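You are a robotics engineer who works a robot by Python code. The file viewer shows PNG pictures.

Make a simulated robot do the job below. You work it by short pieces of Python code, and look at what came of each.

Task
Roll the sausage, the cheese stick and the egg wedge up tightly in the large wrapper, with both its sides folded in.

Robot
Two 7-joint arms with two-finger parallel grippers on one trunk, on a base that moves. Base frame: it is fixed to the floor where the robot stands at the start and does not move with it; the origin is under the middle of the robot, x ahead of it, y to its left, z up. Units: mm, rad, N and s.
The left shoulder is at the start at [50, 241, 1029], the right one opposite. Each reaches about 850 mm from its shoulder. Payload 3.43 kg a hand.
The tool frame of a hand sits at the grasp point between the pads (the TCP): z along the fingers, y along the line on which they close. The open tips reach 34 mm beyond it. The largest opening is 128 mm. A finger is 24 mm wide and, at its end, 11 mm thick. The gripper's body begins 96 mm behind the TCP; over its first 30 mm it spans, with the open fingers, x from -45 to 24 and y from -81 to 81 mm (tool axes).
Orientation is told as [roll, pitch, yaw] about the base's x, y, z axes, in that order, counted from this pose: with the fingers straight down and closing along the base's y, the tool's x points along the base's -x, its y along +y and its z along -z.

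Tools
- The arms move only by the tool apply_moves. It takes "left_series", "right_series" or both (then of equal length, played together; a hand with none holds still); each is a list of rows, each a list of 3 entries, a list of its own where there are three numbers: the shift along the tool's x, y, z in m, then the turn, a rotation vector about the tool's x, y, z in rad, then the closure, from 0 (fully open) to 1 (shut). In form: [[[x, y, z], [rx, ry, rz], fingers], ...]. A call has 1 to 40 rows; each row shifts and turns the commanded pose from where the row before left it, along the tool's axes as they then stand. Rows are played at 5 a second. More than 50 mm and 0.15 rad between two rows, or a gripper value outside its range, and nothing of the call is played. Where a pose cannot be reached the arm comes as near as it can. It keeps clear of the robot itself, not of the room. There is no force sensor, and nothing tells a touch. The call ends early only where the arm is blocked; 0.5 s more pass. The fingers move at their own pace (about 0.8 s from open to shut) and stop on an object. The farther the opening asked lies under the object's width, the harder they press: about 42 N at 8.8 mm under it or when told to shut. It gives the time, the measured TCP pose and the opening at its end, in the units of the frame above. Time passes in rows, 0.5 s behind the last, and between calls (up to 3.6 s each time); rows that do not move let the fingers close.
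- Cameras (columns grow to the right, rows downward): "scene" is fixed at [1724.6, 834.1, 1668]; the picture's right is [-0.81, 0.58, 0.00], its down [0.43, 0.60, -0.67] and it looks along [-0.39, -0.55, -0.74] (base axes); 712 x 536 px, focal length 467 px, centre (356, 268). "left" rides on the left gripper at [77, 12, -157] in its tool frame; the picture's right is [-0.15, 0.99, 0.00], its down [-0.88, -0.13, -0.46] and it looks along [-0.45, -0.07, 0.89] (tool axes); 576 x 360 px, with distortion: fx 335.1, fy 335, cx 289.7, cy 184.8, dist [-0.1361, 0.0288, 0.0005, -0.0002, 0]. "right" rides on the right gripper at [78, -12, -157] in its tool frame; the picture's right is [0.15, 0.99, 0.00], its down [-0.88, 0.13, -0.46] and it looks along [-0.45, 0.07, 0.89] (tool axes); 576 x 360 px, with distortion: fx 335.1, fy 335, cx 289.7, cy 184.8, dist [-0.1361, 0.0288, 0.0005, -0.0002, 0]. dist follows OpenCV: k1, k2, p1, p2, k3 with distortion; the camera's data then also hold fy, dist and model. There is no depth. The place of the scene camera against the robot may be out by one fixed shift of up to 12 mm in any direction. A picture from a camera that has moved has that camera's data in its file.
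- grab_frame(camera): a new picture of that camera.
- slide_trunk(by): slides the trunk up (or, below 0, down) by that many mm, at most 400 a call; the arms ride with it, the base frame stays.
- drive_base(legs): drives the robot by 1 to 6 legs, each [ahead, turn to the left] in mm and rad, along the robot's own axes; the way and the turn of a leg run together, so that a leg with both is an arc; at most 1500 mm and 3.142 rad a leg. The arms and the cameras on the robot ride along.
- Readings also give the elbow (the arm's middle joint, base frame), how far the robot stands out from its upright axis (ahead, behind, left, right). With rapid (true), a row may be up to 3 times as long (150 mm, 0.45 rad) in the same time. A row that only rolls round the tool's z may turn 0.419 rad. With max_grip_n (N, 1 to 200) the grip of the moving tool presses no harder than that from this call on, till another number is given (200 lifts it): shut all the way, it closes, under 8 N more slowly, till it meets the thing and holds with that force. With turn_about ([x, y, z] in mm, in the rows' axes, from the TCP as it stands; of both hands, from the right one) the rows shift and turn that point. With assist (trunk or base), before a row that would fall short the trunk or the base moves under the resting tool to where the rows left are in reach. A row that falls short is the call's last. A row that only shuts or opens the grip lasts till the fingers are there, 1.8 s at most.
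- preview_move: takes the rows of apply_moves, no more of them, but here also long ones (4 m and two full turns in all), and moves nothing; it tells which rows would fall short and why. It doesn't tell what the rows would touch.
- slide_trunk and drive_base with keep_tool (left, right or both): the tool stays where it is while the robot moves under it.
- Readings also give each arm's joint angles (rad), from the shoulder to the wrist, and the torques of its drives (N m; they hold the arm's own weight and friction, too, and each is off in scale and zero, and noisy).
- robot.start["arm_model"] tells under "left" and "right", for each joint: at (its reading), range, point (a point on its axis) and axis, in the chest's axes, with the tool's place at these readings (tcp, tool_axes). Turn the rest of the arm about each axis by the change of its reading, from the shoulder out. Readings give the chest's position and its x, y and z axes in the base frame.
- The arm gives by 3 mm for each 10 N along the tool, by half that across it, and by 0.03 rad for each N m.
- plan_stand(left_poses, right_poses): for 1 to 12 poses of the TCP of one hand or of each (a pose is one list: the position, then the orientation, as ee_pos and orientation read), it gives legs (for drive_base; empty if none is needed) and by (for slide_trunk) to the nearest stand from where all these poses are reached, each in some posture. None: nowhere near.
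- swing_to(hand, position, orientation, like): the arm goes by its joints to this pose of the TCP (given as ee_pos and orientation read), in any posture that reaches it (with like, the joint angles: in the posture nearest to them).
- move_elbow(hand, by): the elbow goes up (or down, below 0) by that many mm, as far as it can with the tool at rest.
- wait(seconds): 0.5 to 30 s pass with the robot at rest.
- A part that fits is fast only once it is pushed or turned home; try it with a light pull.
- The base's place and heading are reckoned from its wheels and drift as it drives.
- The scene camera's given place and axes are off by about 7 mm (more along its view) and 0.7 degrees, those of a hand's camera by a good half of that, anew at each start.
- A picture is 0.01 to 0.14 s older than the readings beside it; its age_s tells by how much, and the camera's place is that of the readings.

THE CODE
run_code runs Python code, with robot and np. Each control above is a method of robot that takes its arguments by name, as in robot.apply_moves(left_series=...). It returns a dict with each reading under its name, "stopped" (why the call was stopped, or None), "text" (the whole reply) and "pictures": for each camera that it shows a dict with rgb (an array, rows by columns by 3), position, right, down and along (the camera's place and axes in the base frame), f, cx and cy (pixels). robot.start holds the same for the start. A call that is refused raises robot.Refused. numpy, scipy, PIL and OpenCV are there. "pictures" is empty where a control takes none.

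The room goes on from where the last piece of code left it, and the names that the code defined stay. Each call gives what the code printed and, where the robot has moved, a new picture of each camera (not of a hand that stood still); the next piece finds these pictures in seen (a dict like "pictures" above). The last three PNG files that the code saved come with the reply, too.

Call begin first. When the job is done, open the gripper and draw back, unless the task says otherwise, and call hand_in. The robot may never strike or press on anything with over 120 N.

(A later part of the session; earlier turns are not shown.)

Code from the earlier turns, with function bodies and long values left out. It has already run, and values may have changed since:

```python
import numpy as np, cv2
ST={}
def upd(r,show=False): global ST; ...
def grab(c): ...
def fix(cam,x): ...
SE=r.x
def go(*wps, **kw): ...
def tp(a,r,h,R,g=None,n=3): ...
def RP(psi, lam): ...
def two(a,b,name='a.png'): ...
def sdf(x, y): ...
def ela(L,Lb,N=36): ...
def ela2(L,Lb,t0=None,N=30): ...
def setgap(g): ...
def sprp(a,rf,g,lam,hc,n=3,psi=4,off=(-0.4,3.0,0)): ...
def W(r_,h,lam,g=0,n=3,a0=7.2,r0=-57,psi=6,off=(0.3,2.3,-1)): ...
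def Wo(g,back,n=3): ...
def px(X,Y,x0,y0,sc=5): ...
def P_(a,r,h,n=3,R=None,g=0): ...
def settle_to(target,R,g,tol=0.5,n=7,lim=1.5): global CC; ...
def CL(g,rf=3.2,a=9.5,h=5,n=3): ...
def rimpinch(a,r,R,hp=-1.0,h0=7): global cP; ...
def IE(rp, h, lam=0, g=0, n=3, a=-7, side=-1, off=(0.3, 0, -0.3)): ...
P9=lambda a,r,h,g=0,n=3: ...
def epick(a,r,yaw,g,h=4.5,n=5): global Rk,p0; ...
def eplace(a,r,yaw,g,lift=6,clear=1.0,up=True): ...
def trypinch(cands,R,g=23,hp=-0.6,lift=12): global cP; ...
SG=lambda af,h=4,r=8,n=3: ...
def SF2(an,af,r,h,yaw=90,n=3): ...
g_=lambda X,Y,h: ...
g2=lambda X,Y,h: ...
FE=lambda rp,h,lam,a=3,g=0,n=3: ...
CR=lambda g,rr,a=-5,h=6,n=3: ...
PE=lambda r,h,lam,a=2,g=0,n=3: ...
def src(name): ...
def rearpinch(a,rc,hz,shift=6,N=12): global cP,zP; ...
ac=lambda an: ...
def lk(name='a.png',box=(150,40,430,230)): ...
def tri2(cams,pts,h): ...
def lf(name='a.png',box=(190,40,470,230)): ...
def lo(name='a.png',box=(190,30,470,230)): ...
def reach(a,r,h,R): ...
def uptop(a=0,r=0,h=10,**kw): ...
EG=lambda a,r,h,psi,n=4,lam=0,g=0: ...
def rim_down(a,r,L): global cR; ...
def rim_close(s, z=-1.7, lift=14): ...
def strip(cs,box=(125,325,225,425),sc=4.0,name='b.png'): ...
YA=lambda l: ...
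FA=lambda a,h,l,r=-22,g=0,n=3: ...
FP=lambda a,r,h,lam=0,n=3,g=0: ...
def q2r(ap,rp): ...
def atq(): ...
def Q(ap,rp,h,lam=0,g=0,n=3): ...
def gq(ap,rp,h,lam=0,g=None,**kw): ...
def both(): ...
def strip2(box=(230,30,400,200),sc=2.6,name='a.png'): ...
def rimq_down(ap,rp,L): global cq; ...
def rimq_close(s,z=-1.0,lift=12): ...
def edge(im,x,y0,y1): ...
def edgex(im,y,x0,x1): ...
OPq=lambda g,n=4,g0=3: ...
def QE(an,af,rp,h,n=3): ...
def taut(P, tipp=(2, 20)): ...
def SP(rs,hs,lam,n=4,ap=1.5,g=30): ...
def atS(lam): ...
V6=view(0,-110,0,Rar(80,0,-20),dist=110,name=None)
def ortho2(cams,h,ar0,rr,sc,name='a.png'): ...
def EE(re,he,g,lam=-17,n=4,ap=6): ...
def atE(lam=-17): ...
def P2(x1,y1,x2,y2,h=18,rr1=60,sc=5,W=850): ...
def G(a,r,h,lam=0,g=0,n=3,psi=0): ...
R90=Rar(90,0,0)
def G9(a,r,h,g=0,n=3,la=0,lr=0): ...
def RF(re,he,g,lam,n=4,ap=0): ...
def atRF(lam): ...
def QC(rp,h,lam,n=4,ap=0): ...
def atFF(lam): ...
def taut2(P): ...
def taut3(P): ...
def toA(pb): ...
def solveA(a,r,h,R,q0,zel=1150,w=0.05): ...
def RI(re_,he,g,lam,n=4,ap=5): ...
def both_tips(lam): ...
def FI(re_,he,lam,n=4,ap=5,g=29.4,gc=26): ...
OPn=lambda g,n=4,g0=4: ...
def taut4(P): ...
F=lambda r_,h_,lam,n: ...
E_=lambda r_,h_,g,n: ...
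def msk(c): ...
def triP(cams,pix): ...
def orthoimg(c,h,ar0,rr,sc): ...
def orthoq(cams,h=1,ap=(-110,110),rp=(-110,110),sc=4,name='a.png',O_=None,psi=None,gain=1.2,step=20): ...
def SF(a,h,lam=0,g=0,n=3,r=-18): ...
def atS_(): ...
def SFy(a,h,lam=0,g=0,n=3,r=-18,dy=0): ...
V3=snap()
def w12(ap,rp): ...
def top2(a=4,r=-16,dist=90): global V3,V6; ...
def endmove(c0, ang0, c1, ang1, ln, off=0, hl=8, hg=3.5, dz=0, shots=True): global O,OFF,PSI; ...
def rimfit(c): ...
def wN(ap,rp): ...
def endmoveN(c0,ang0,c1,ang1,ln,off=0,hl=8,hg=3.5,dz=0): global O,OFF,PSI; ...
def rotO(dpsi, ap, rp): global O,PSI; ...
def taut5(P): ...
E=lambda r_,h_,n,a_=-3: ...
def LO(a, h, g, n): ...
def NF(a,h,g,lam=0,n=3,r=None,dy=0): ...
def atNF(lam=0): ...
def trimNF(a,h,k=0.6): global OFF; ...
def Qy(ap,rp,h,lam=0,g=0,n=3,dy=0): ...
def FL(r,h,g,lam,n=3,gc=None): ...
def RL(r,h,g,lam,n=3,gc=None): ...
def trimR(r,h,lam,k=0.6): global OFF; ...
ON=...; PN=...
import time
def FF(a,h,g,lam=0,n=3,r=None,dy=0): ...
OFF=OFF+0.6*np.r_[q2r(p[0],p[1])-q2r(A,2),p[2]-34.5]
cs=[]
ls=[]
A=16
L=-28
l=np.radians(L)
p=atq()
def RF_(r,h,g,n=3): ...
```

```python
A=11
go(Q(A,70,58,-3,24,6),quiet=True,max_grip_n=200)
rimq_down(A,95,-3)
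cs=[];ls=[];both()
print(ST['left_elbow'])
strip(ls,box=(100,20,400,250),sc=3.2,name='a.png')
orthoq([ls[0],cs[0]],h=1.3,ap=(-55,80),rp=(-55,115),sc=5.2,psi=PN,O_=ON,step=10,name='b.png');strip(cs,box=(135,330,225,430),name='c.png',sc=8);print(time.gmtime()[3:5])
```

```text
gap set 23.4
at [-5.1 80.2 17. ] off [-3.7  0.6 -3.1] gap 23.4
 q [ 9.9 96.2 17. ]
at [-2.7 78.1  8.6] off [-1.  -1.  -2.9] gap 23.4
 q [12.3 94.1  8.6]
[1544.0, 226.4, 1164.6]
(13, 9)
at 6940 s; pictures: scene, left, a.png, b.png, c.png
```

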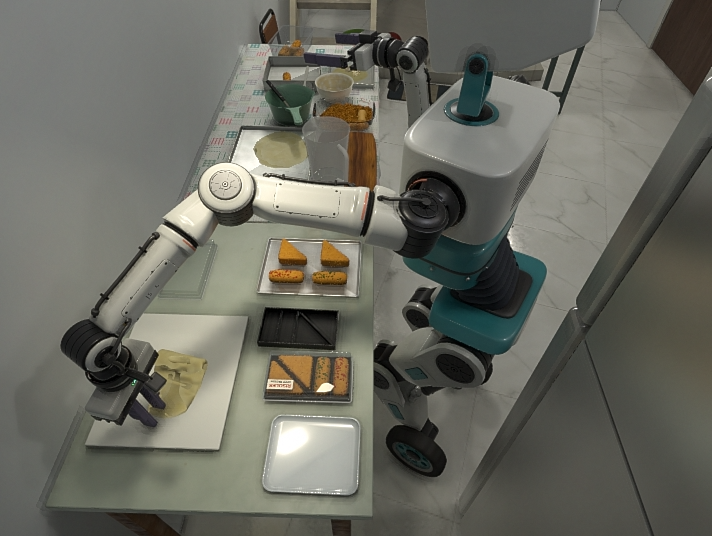

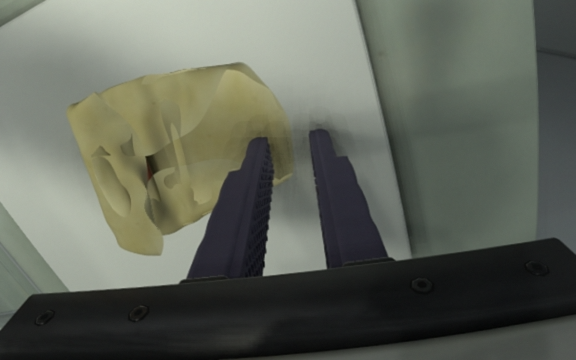

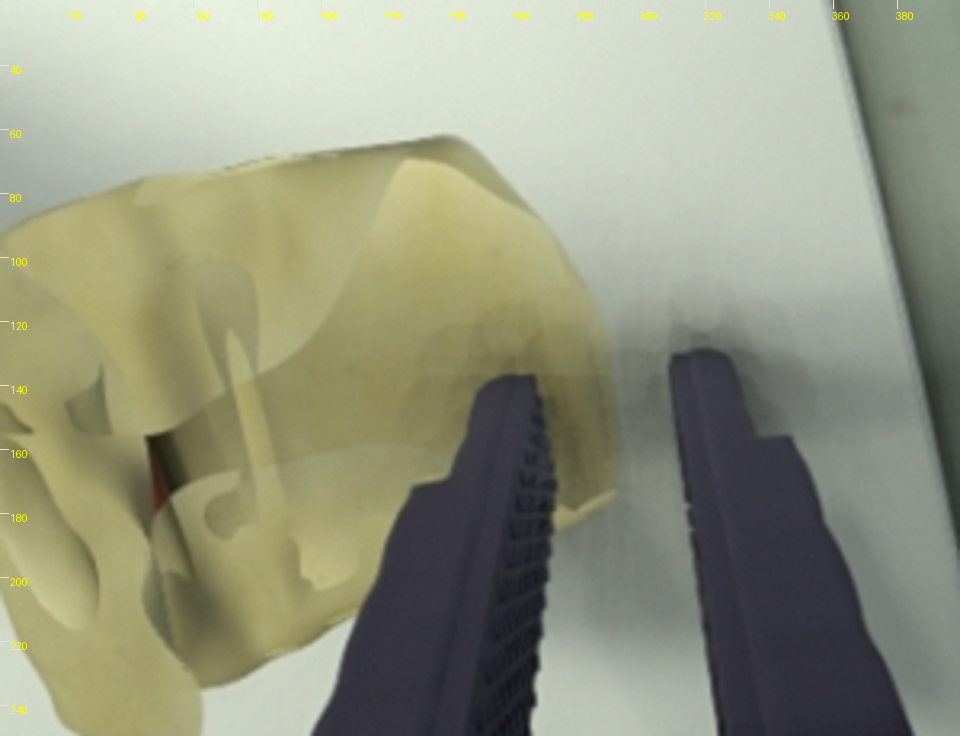

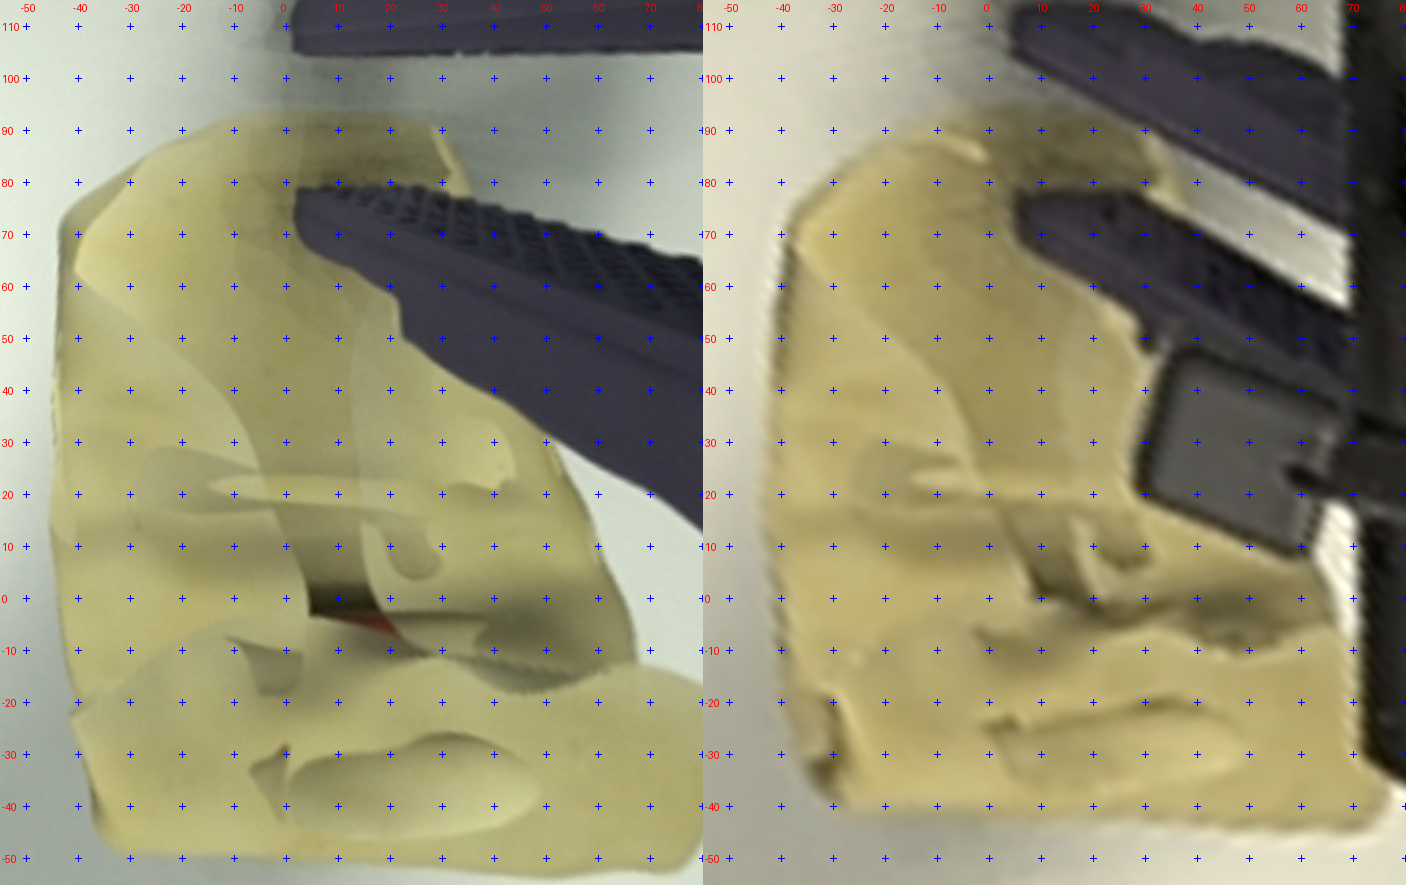

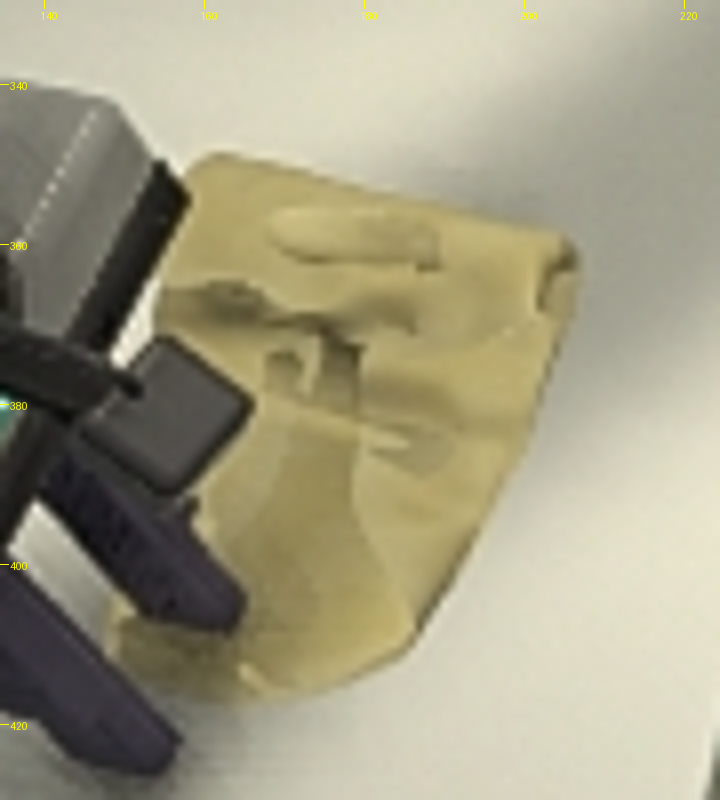

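```python
cq=(A,94.3);OFF=OFF+0.5*np.r_[1.3,-0.9,1.6]*np.r_[0.5,0.5,1]
cs=[];ls=[]
rimq_close(-1,z=-1.7);both()
strip(ls,box=(100,20,400,250),sc=3.2,name='a.png')
orthoq([ls[0],cs[0]],h=10,ap=(-55,85),rp=(-55,105),sc=5.2,psi=PN,O_=ON,step=10,name='b.png')
```

```text
down [ 9.8 96.2  0.5]
shut [10.1 88.8  0.6] 1.9
up [10.8 84.2 11.8] 1.8
at 6949 s; pictures: scene, left, a.png, b.png
```

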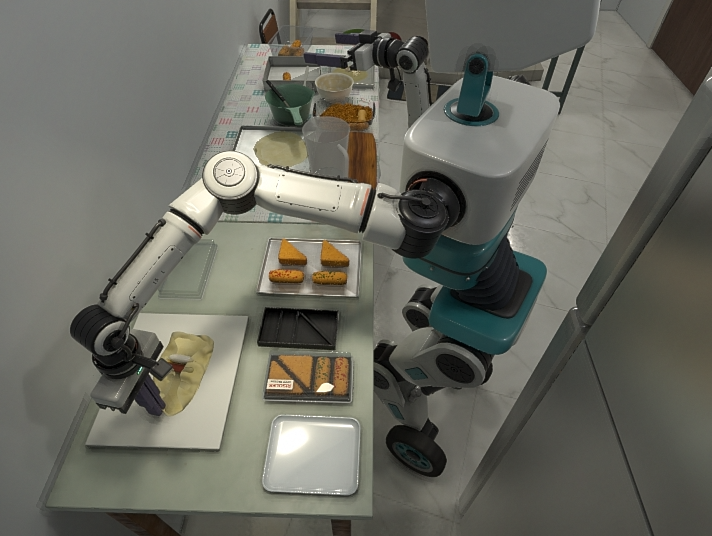

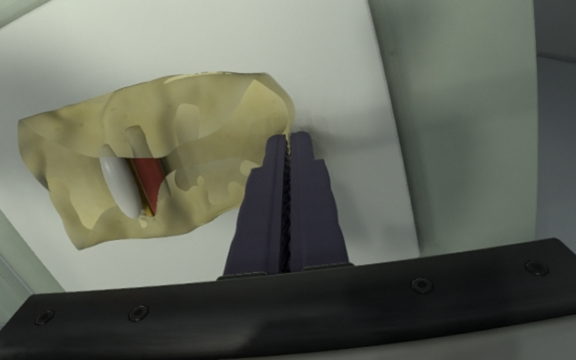

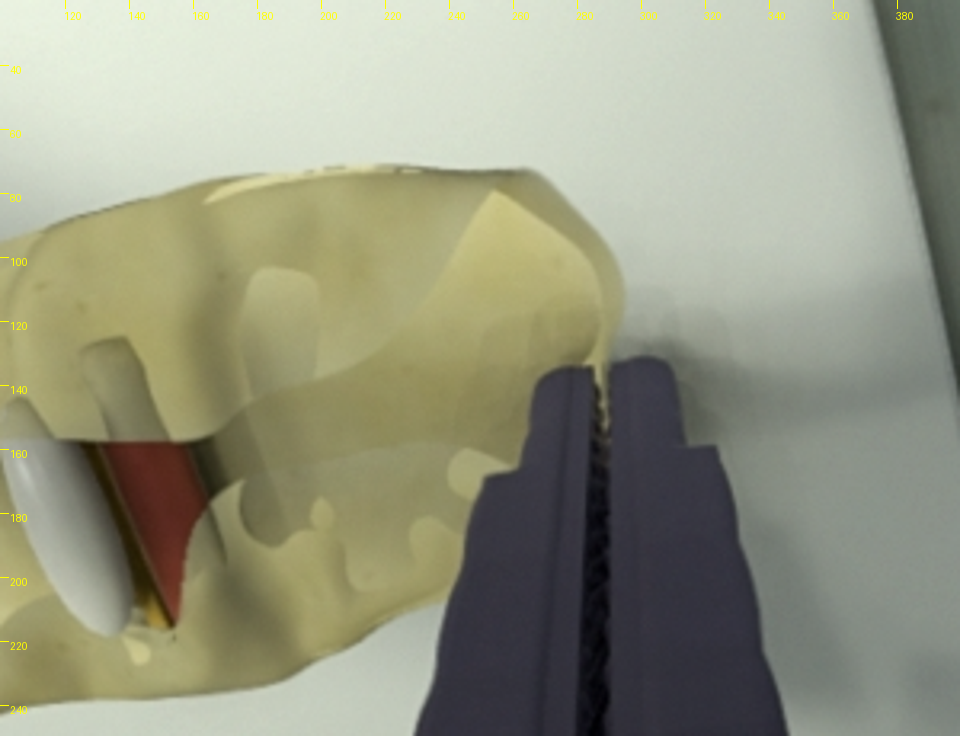

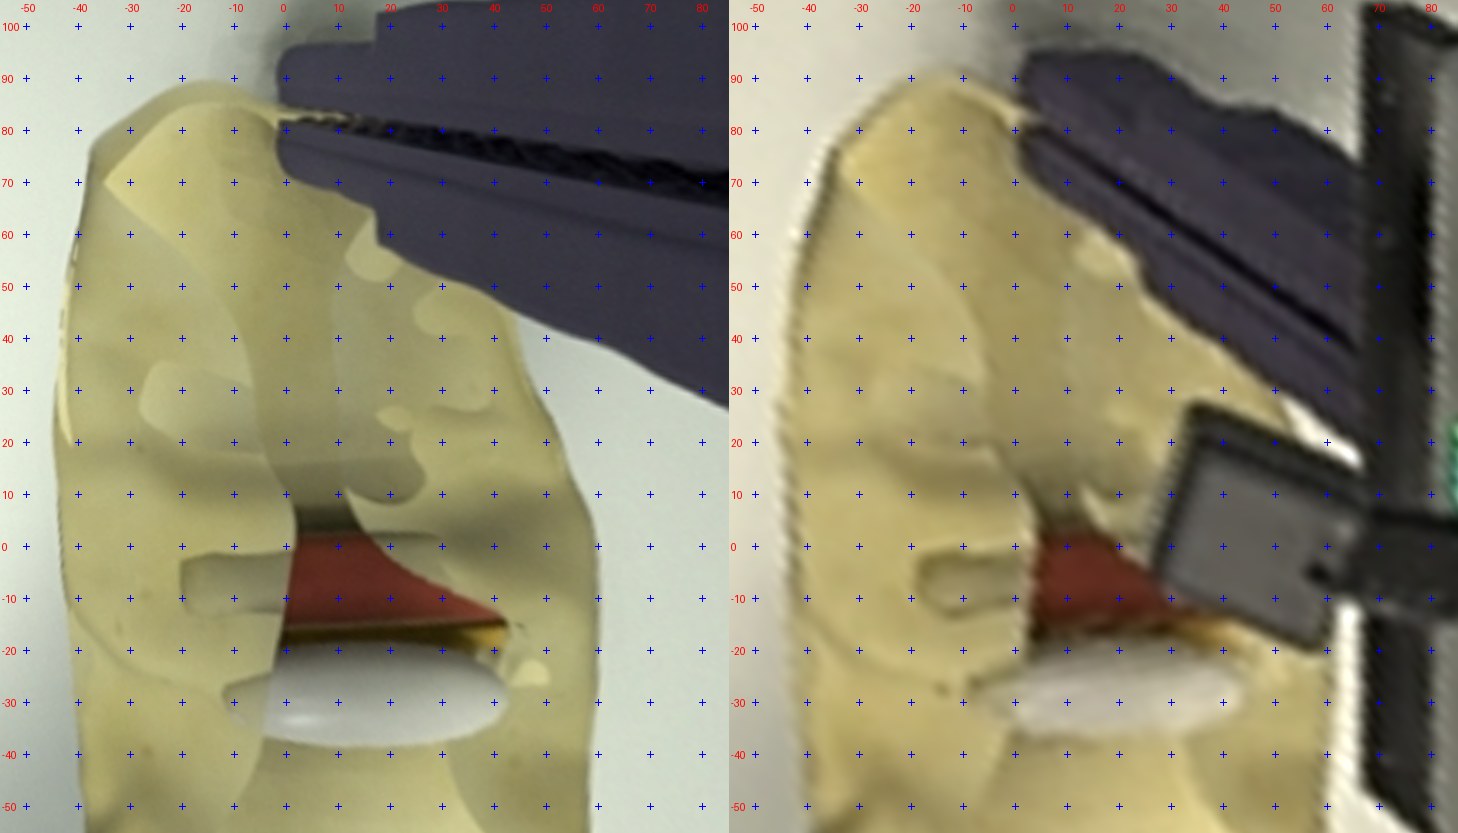

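```python
print(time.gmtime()[3:5],atq(),ST['left_finger_gap'])
cs=[];ls=[];A=11
go(Q(A,82,10,10,0,3),Q(A,82.5,4.5,17,0,3),quiet=True,max_grip_n=15);print(atq());both()
go(Q(A,82,2.5,17,0,2),Q(A,82,2.5,17,0,2),quiet=True);print(atq());both()
go(Q(A,82,4,15,11,3),Q(A,82,4,15,11,2),quiet=True,max_grip_n=200)
go(Q(A,79,16,12,11,3),Q(A,70,55,0,11,4),quiet=True);both()
strip(ls,box=(100,20,400,250),sc=2,name='c.png')
go(tp(*wN(10,20),85,RP(PN,0),40,4),quiet=True,astep=0.14)
go(tp(*wN(10,0),85,RP(PN+90,0),60,8),quiet=True,astep=0.14)
top2(-6,-22);orthoq([V3,V6],h=6,ap=(-70,90),rp=(-105,105),sc=4.4,psi=PN,O_=ON,step=10)
orthoq([V3,V6,fix(grab('scene'),SE)],h=16,ap=(-40,75),rp=(-55,40),sc=5.4,psi=PN,O_=ON,step=10,name='b.png');print(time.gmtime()[3:5])
```

```text
(13, 17) [10.8 84.2 11.8] 1.8
[ 8.5 84.5  5.1]
[ 8.6 84.1  4.8]
(13, 17)
at 6968 s; pictures: scene, left, c.png, a.png, b.png
```

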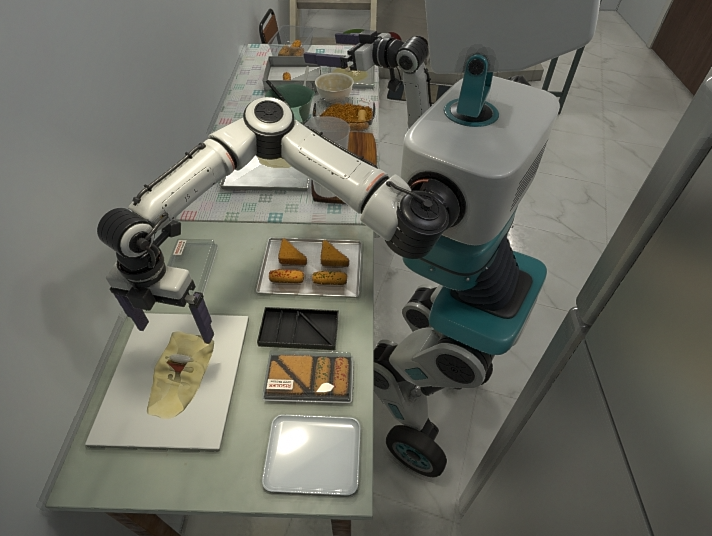

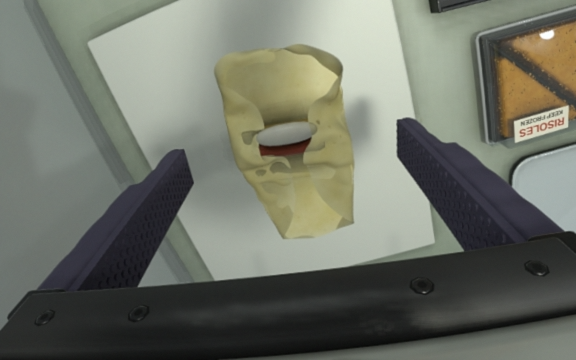

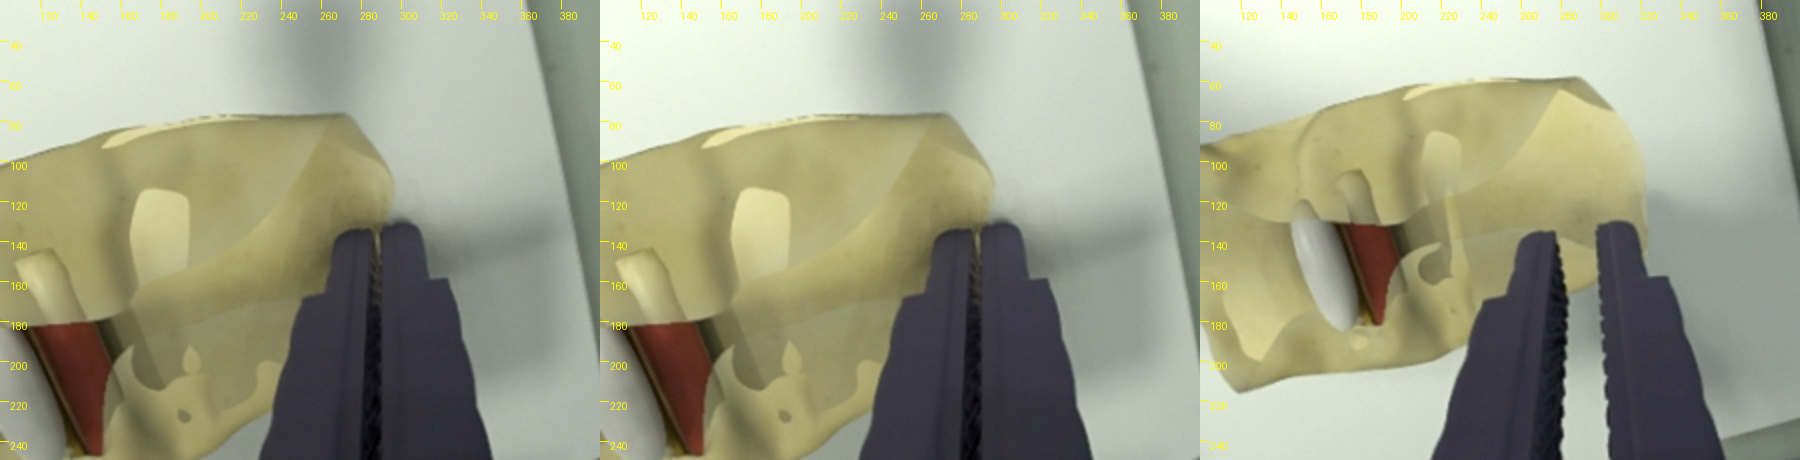

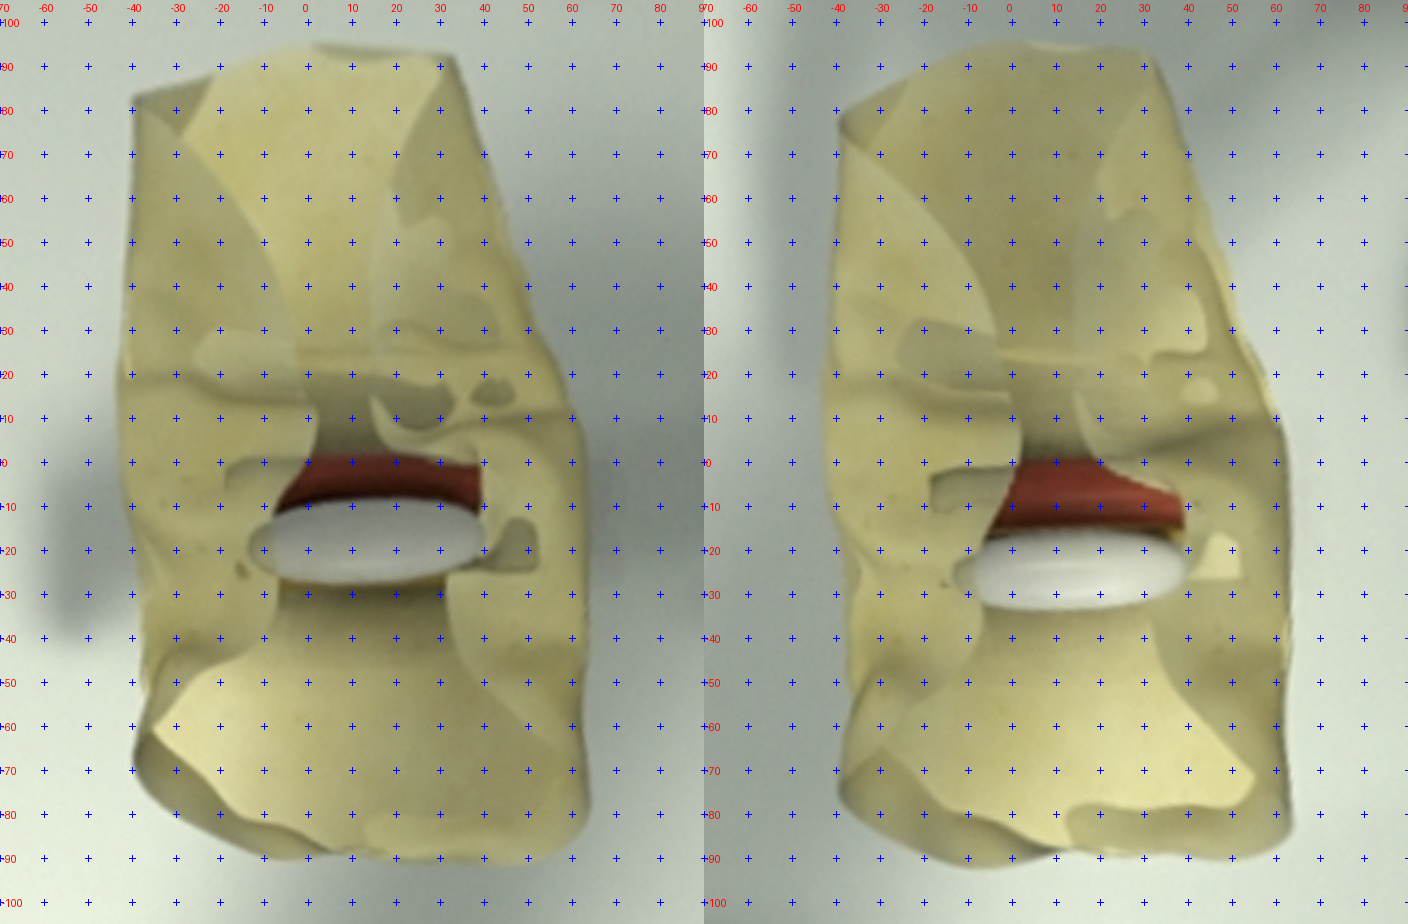

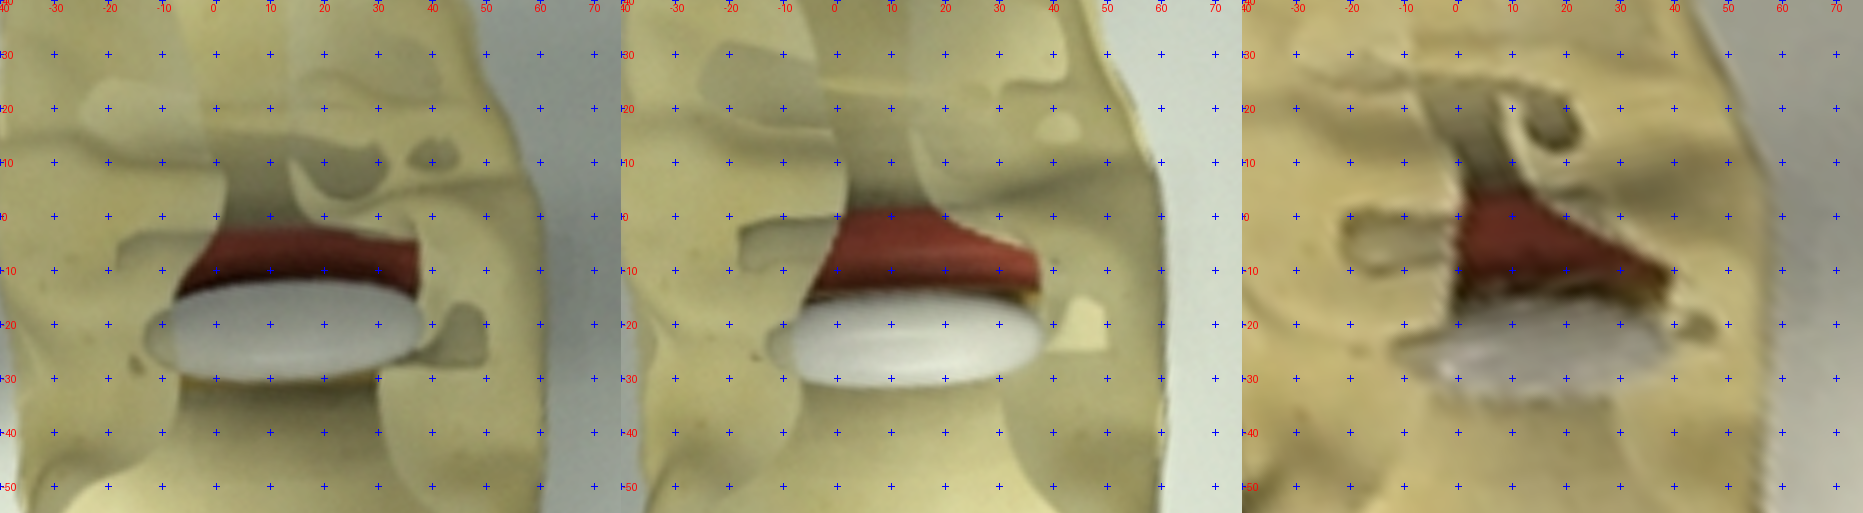

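```python
O=ON.copy();PSI=PN;A=19
x=q2r(A,-88)
go(tp(x[0],x[1],95,R90,38,5),quiet=True,max_grip_n=200,astep=0.14)
go(tp(x[0],x[1],60,RP(PSI,3),24,7),quiet=True,astep=0.14);print(ST['left_elbow'])
setgap(23)
gq(A,-90,30,3,23,n=3,it=1);gq(A,-90,16,3,23,n=3,it=2)
cs=[];ls=[]
go(Q(A,-92,9,3,23,3),quiet=True);p=atq();print(p);OFF=OFF+0.5*np.r_[q2r(p[0],p[1])-q2r(A,-92),p[2]-9]
go(Q(A,-94,2.4,3,23,3),quiet=True);print(atq());both()
go(Q(A,-89,2.0,3,13,3),Q(A,-86,1.8,2,6,2),Q(A,-83.5,1.6,2,0,2),Q(A,-83.5,1.6,2,0,3),quiet=True,max_grip_n=15);print(atq(),ST['left_finger_gap']);both()
if ST['left_finger_gap']>1:
    go(Q(A,-80,13,0,0,2),Q(A,-73,28,-4,0,2),Q(A,-62,41,-9,0,2),Q(A,-48,48.5,-14,0,2),Q(A,-34,51.5,-18,0,2),quiet=True);p=atq();print(p);both()
    OFF=OFF+0.6*np.r_[q2r(p[0],p[1])-q2r(A,-34),p[2]-51.5]
    go(Q(A,-22,52,-22,0,2),Q(A,-12,49,-23,0,3),quiet=True);p=atq();print(p,ST['left_finger_gap']);both()
strip(ls,box=(220,30,420,230),sc=2.3,name='a.png');strip(cs,box=(135,315,235,405),name='b.png',sc=4.5)
orthoq(ls[2:],h=16,ap=(-45,75),rp=(-65,45),sc=5.2,psi=PN,O_=ON,step=10,name='c.png')
```

```text
[1375.4, 132.2, 1198.9]
gap set 23.7
at [   2.6 -103.2   30.1] off [-2.1  1.5 -2. ] gap 23.7
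 q [ 17.6 -87.2  30.1]
at [   5.8 -105.5   15.3] off [-1.8  0.9 -3.1] gap 23.7
 q [ 20.8 -89.5  15.3]
[ 19.5 -93.7   9.4]
[ 18.9 -94.4   2.3]
[ 19.6 -83.1   3.5] 2.4
[ 18.3 -34.2  52.7]
[ 18.2 -10.9  48.3] 2.4
at 6984 s; pictures: scene, left, a.png, b.png, c.png
```

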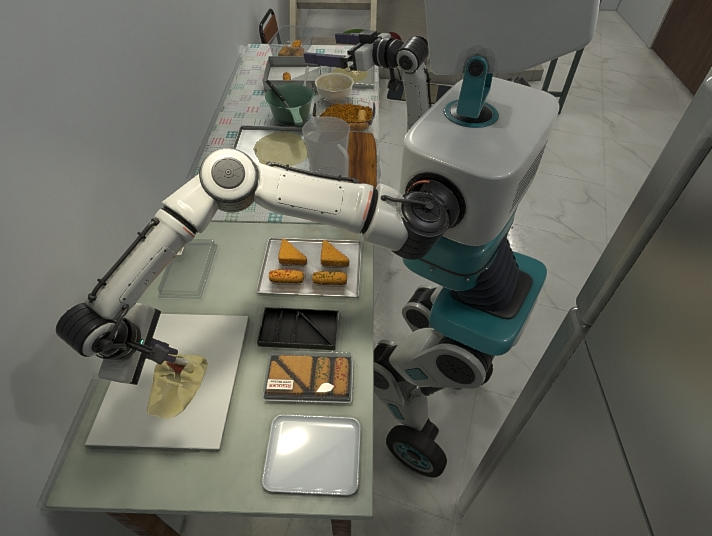

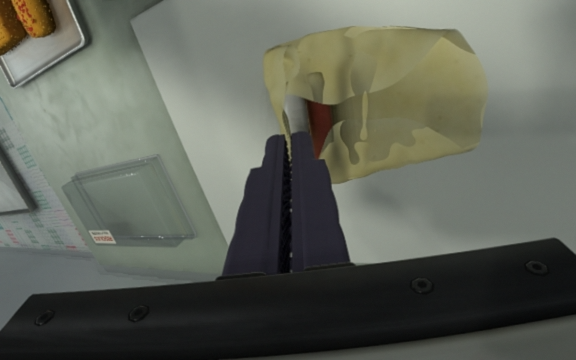

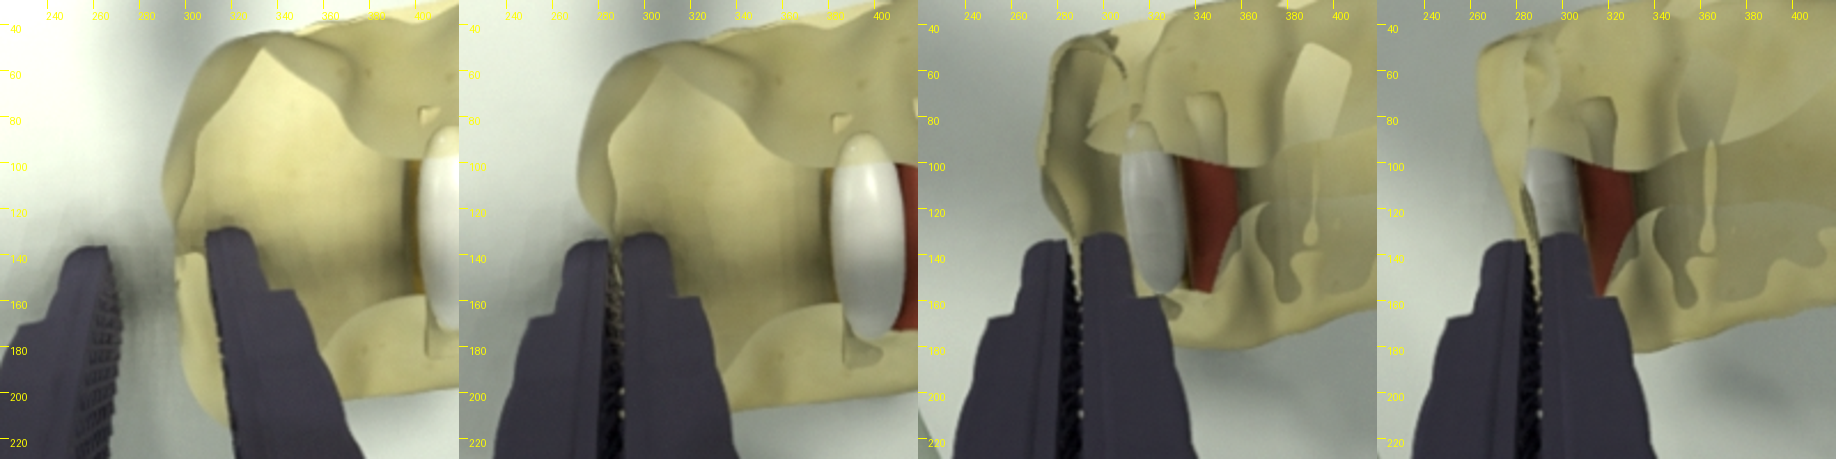

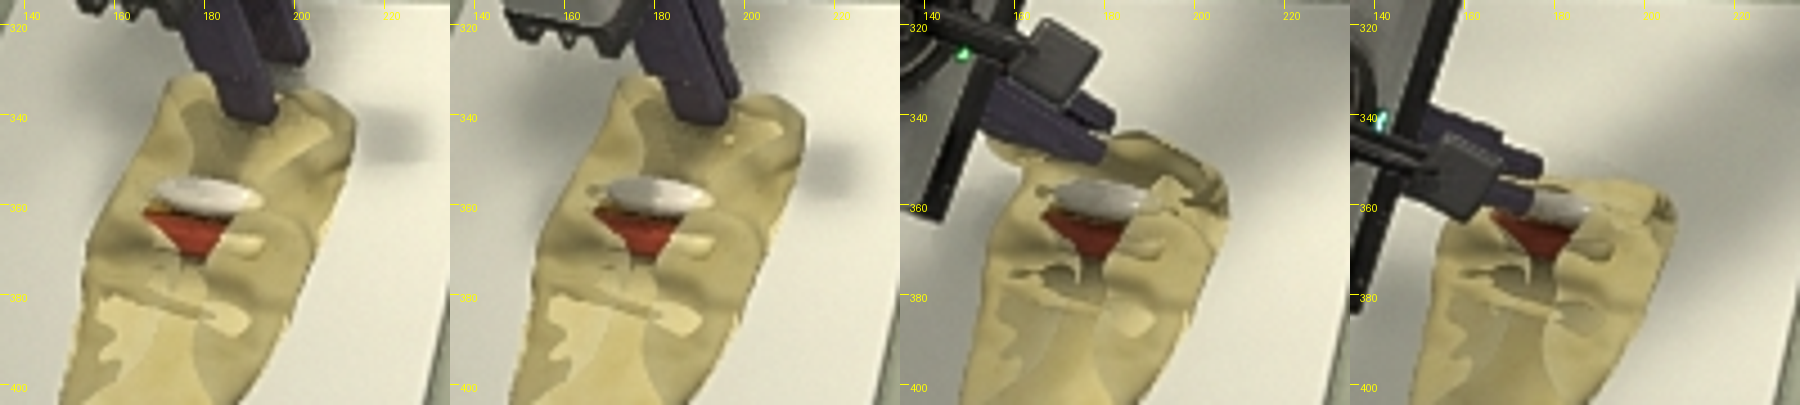

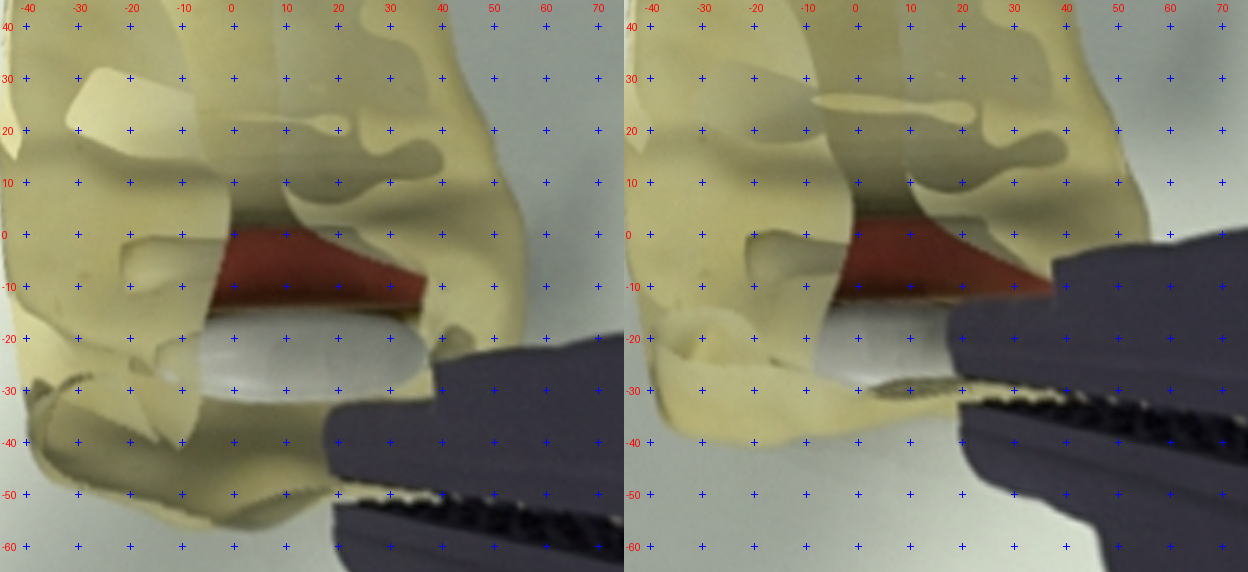

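```python
cs=[];ls=[];A=19;L=-28;l=np.radians(L)
OFF=OFF+0.6*np.r_[q2r(18.2,-10.9)-q2r(19,-12),-0.7]
go(Qy(A,-4,42,-25,0,3,0),Qy(A,2,34.5,-27,0,3,0),quiet=True,max_grip_n=15);p=atq();print(p)
OFF=OFF+0.6*np.r_[q2r(p[0],p[1])-q2r(A,2),p[2]-34.5]
go(Qy(A,6,26,-28,0,3,1),Qy(A,8.5,20.5,L,0,4,2),quiet=True);p=atq();print(p,ST['left_finger_gap']);both()
upd(robot.wait(seconds=12));both()
go(RF_(9.5,20,9),RF_(9.5,20,9),quiet=True,max_grip_n=200);print(atq(),ST['left_finger_gap']);both()
go(RF_(13,24,9,2),RF_(18,33,9,2),Qy(A+10,10,52,-12,9,3,0),Q(66,-28,50,0,0,4),quiet=True);both()
strip(ls,box=(200,30,400,230),sc=2.3,name='a.png');strip(cs,box=(135,330,225,420),name='b.png',sc=5)
orthoq([ls[-1],cs[-1]],h=14,ap=(-55,90),rp=(-60,50),sc=5.6,psi=PN,O_=ON,step=10,name='c.png');print(ST['left_elbow'],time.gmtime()[3:5])
```

```text
[19.4  3.5 33.7]
[19.6  7.6 21.5] 2.2
[20.   4.4 22.9] 8.8
[1456.9, 162.0, 1182.7] (13, 19)
at 7005 s; pictures: scene, left, a.png, b.png, c.png
```

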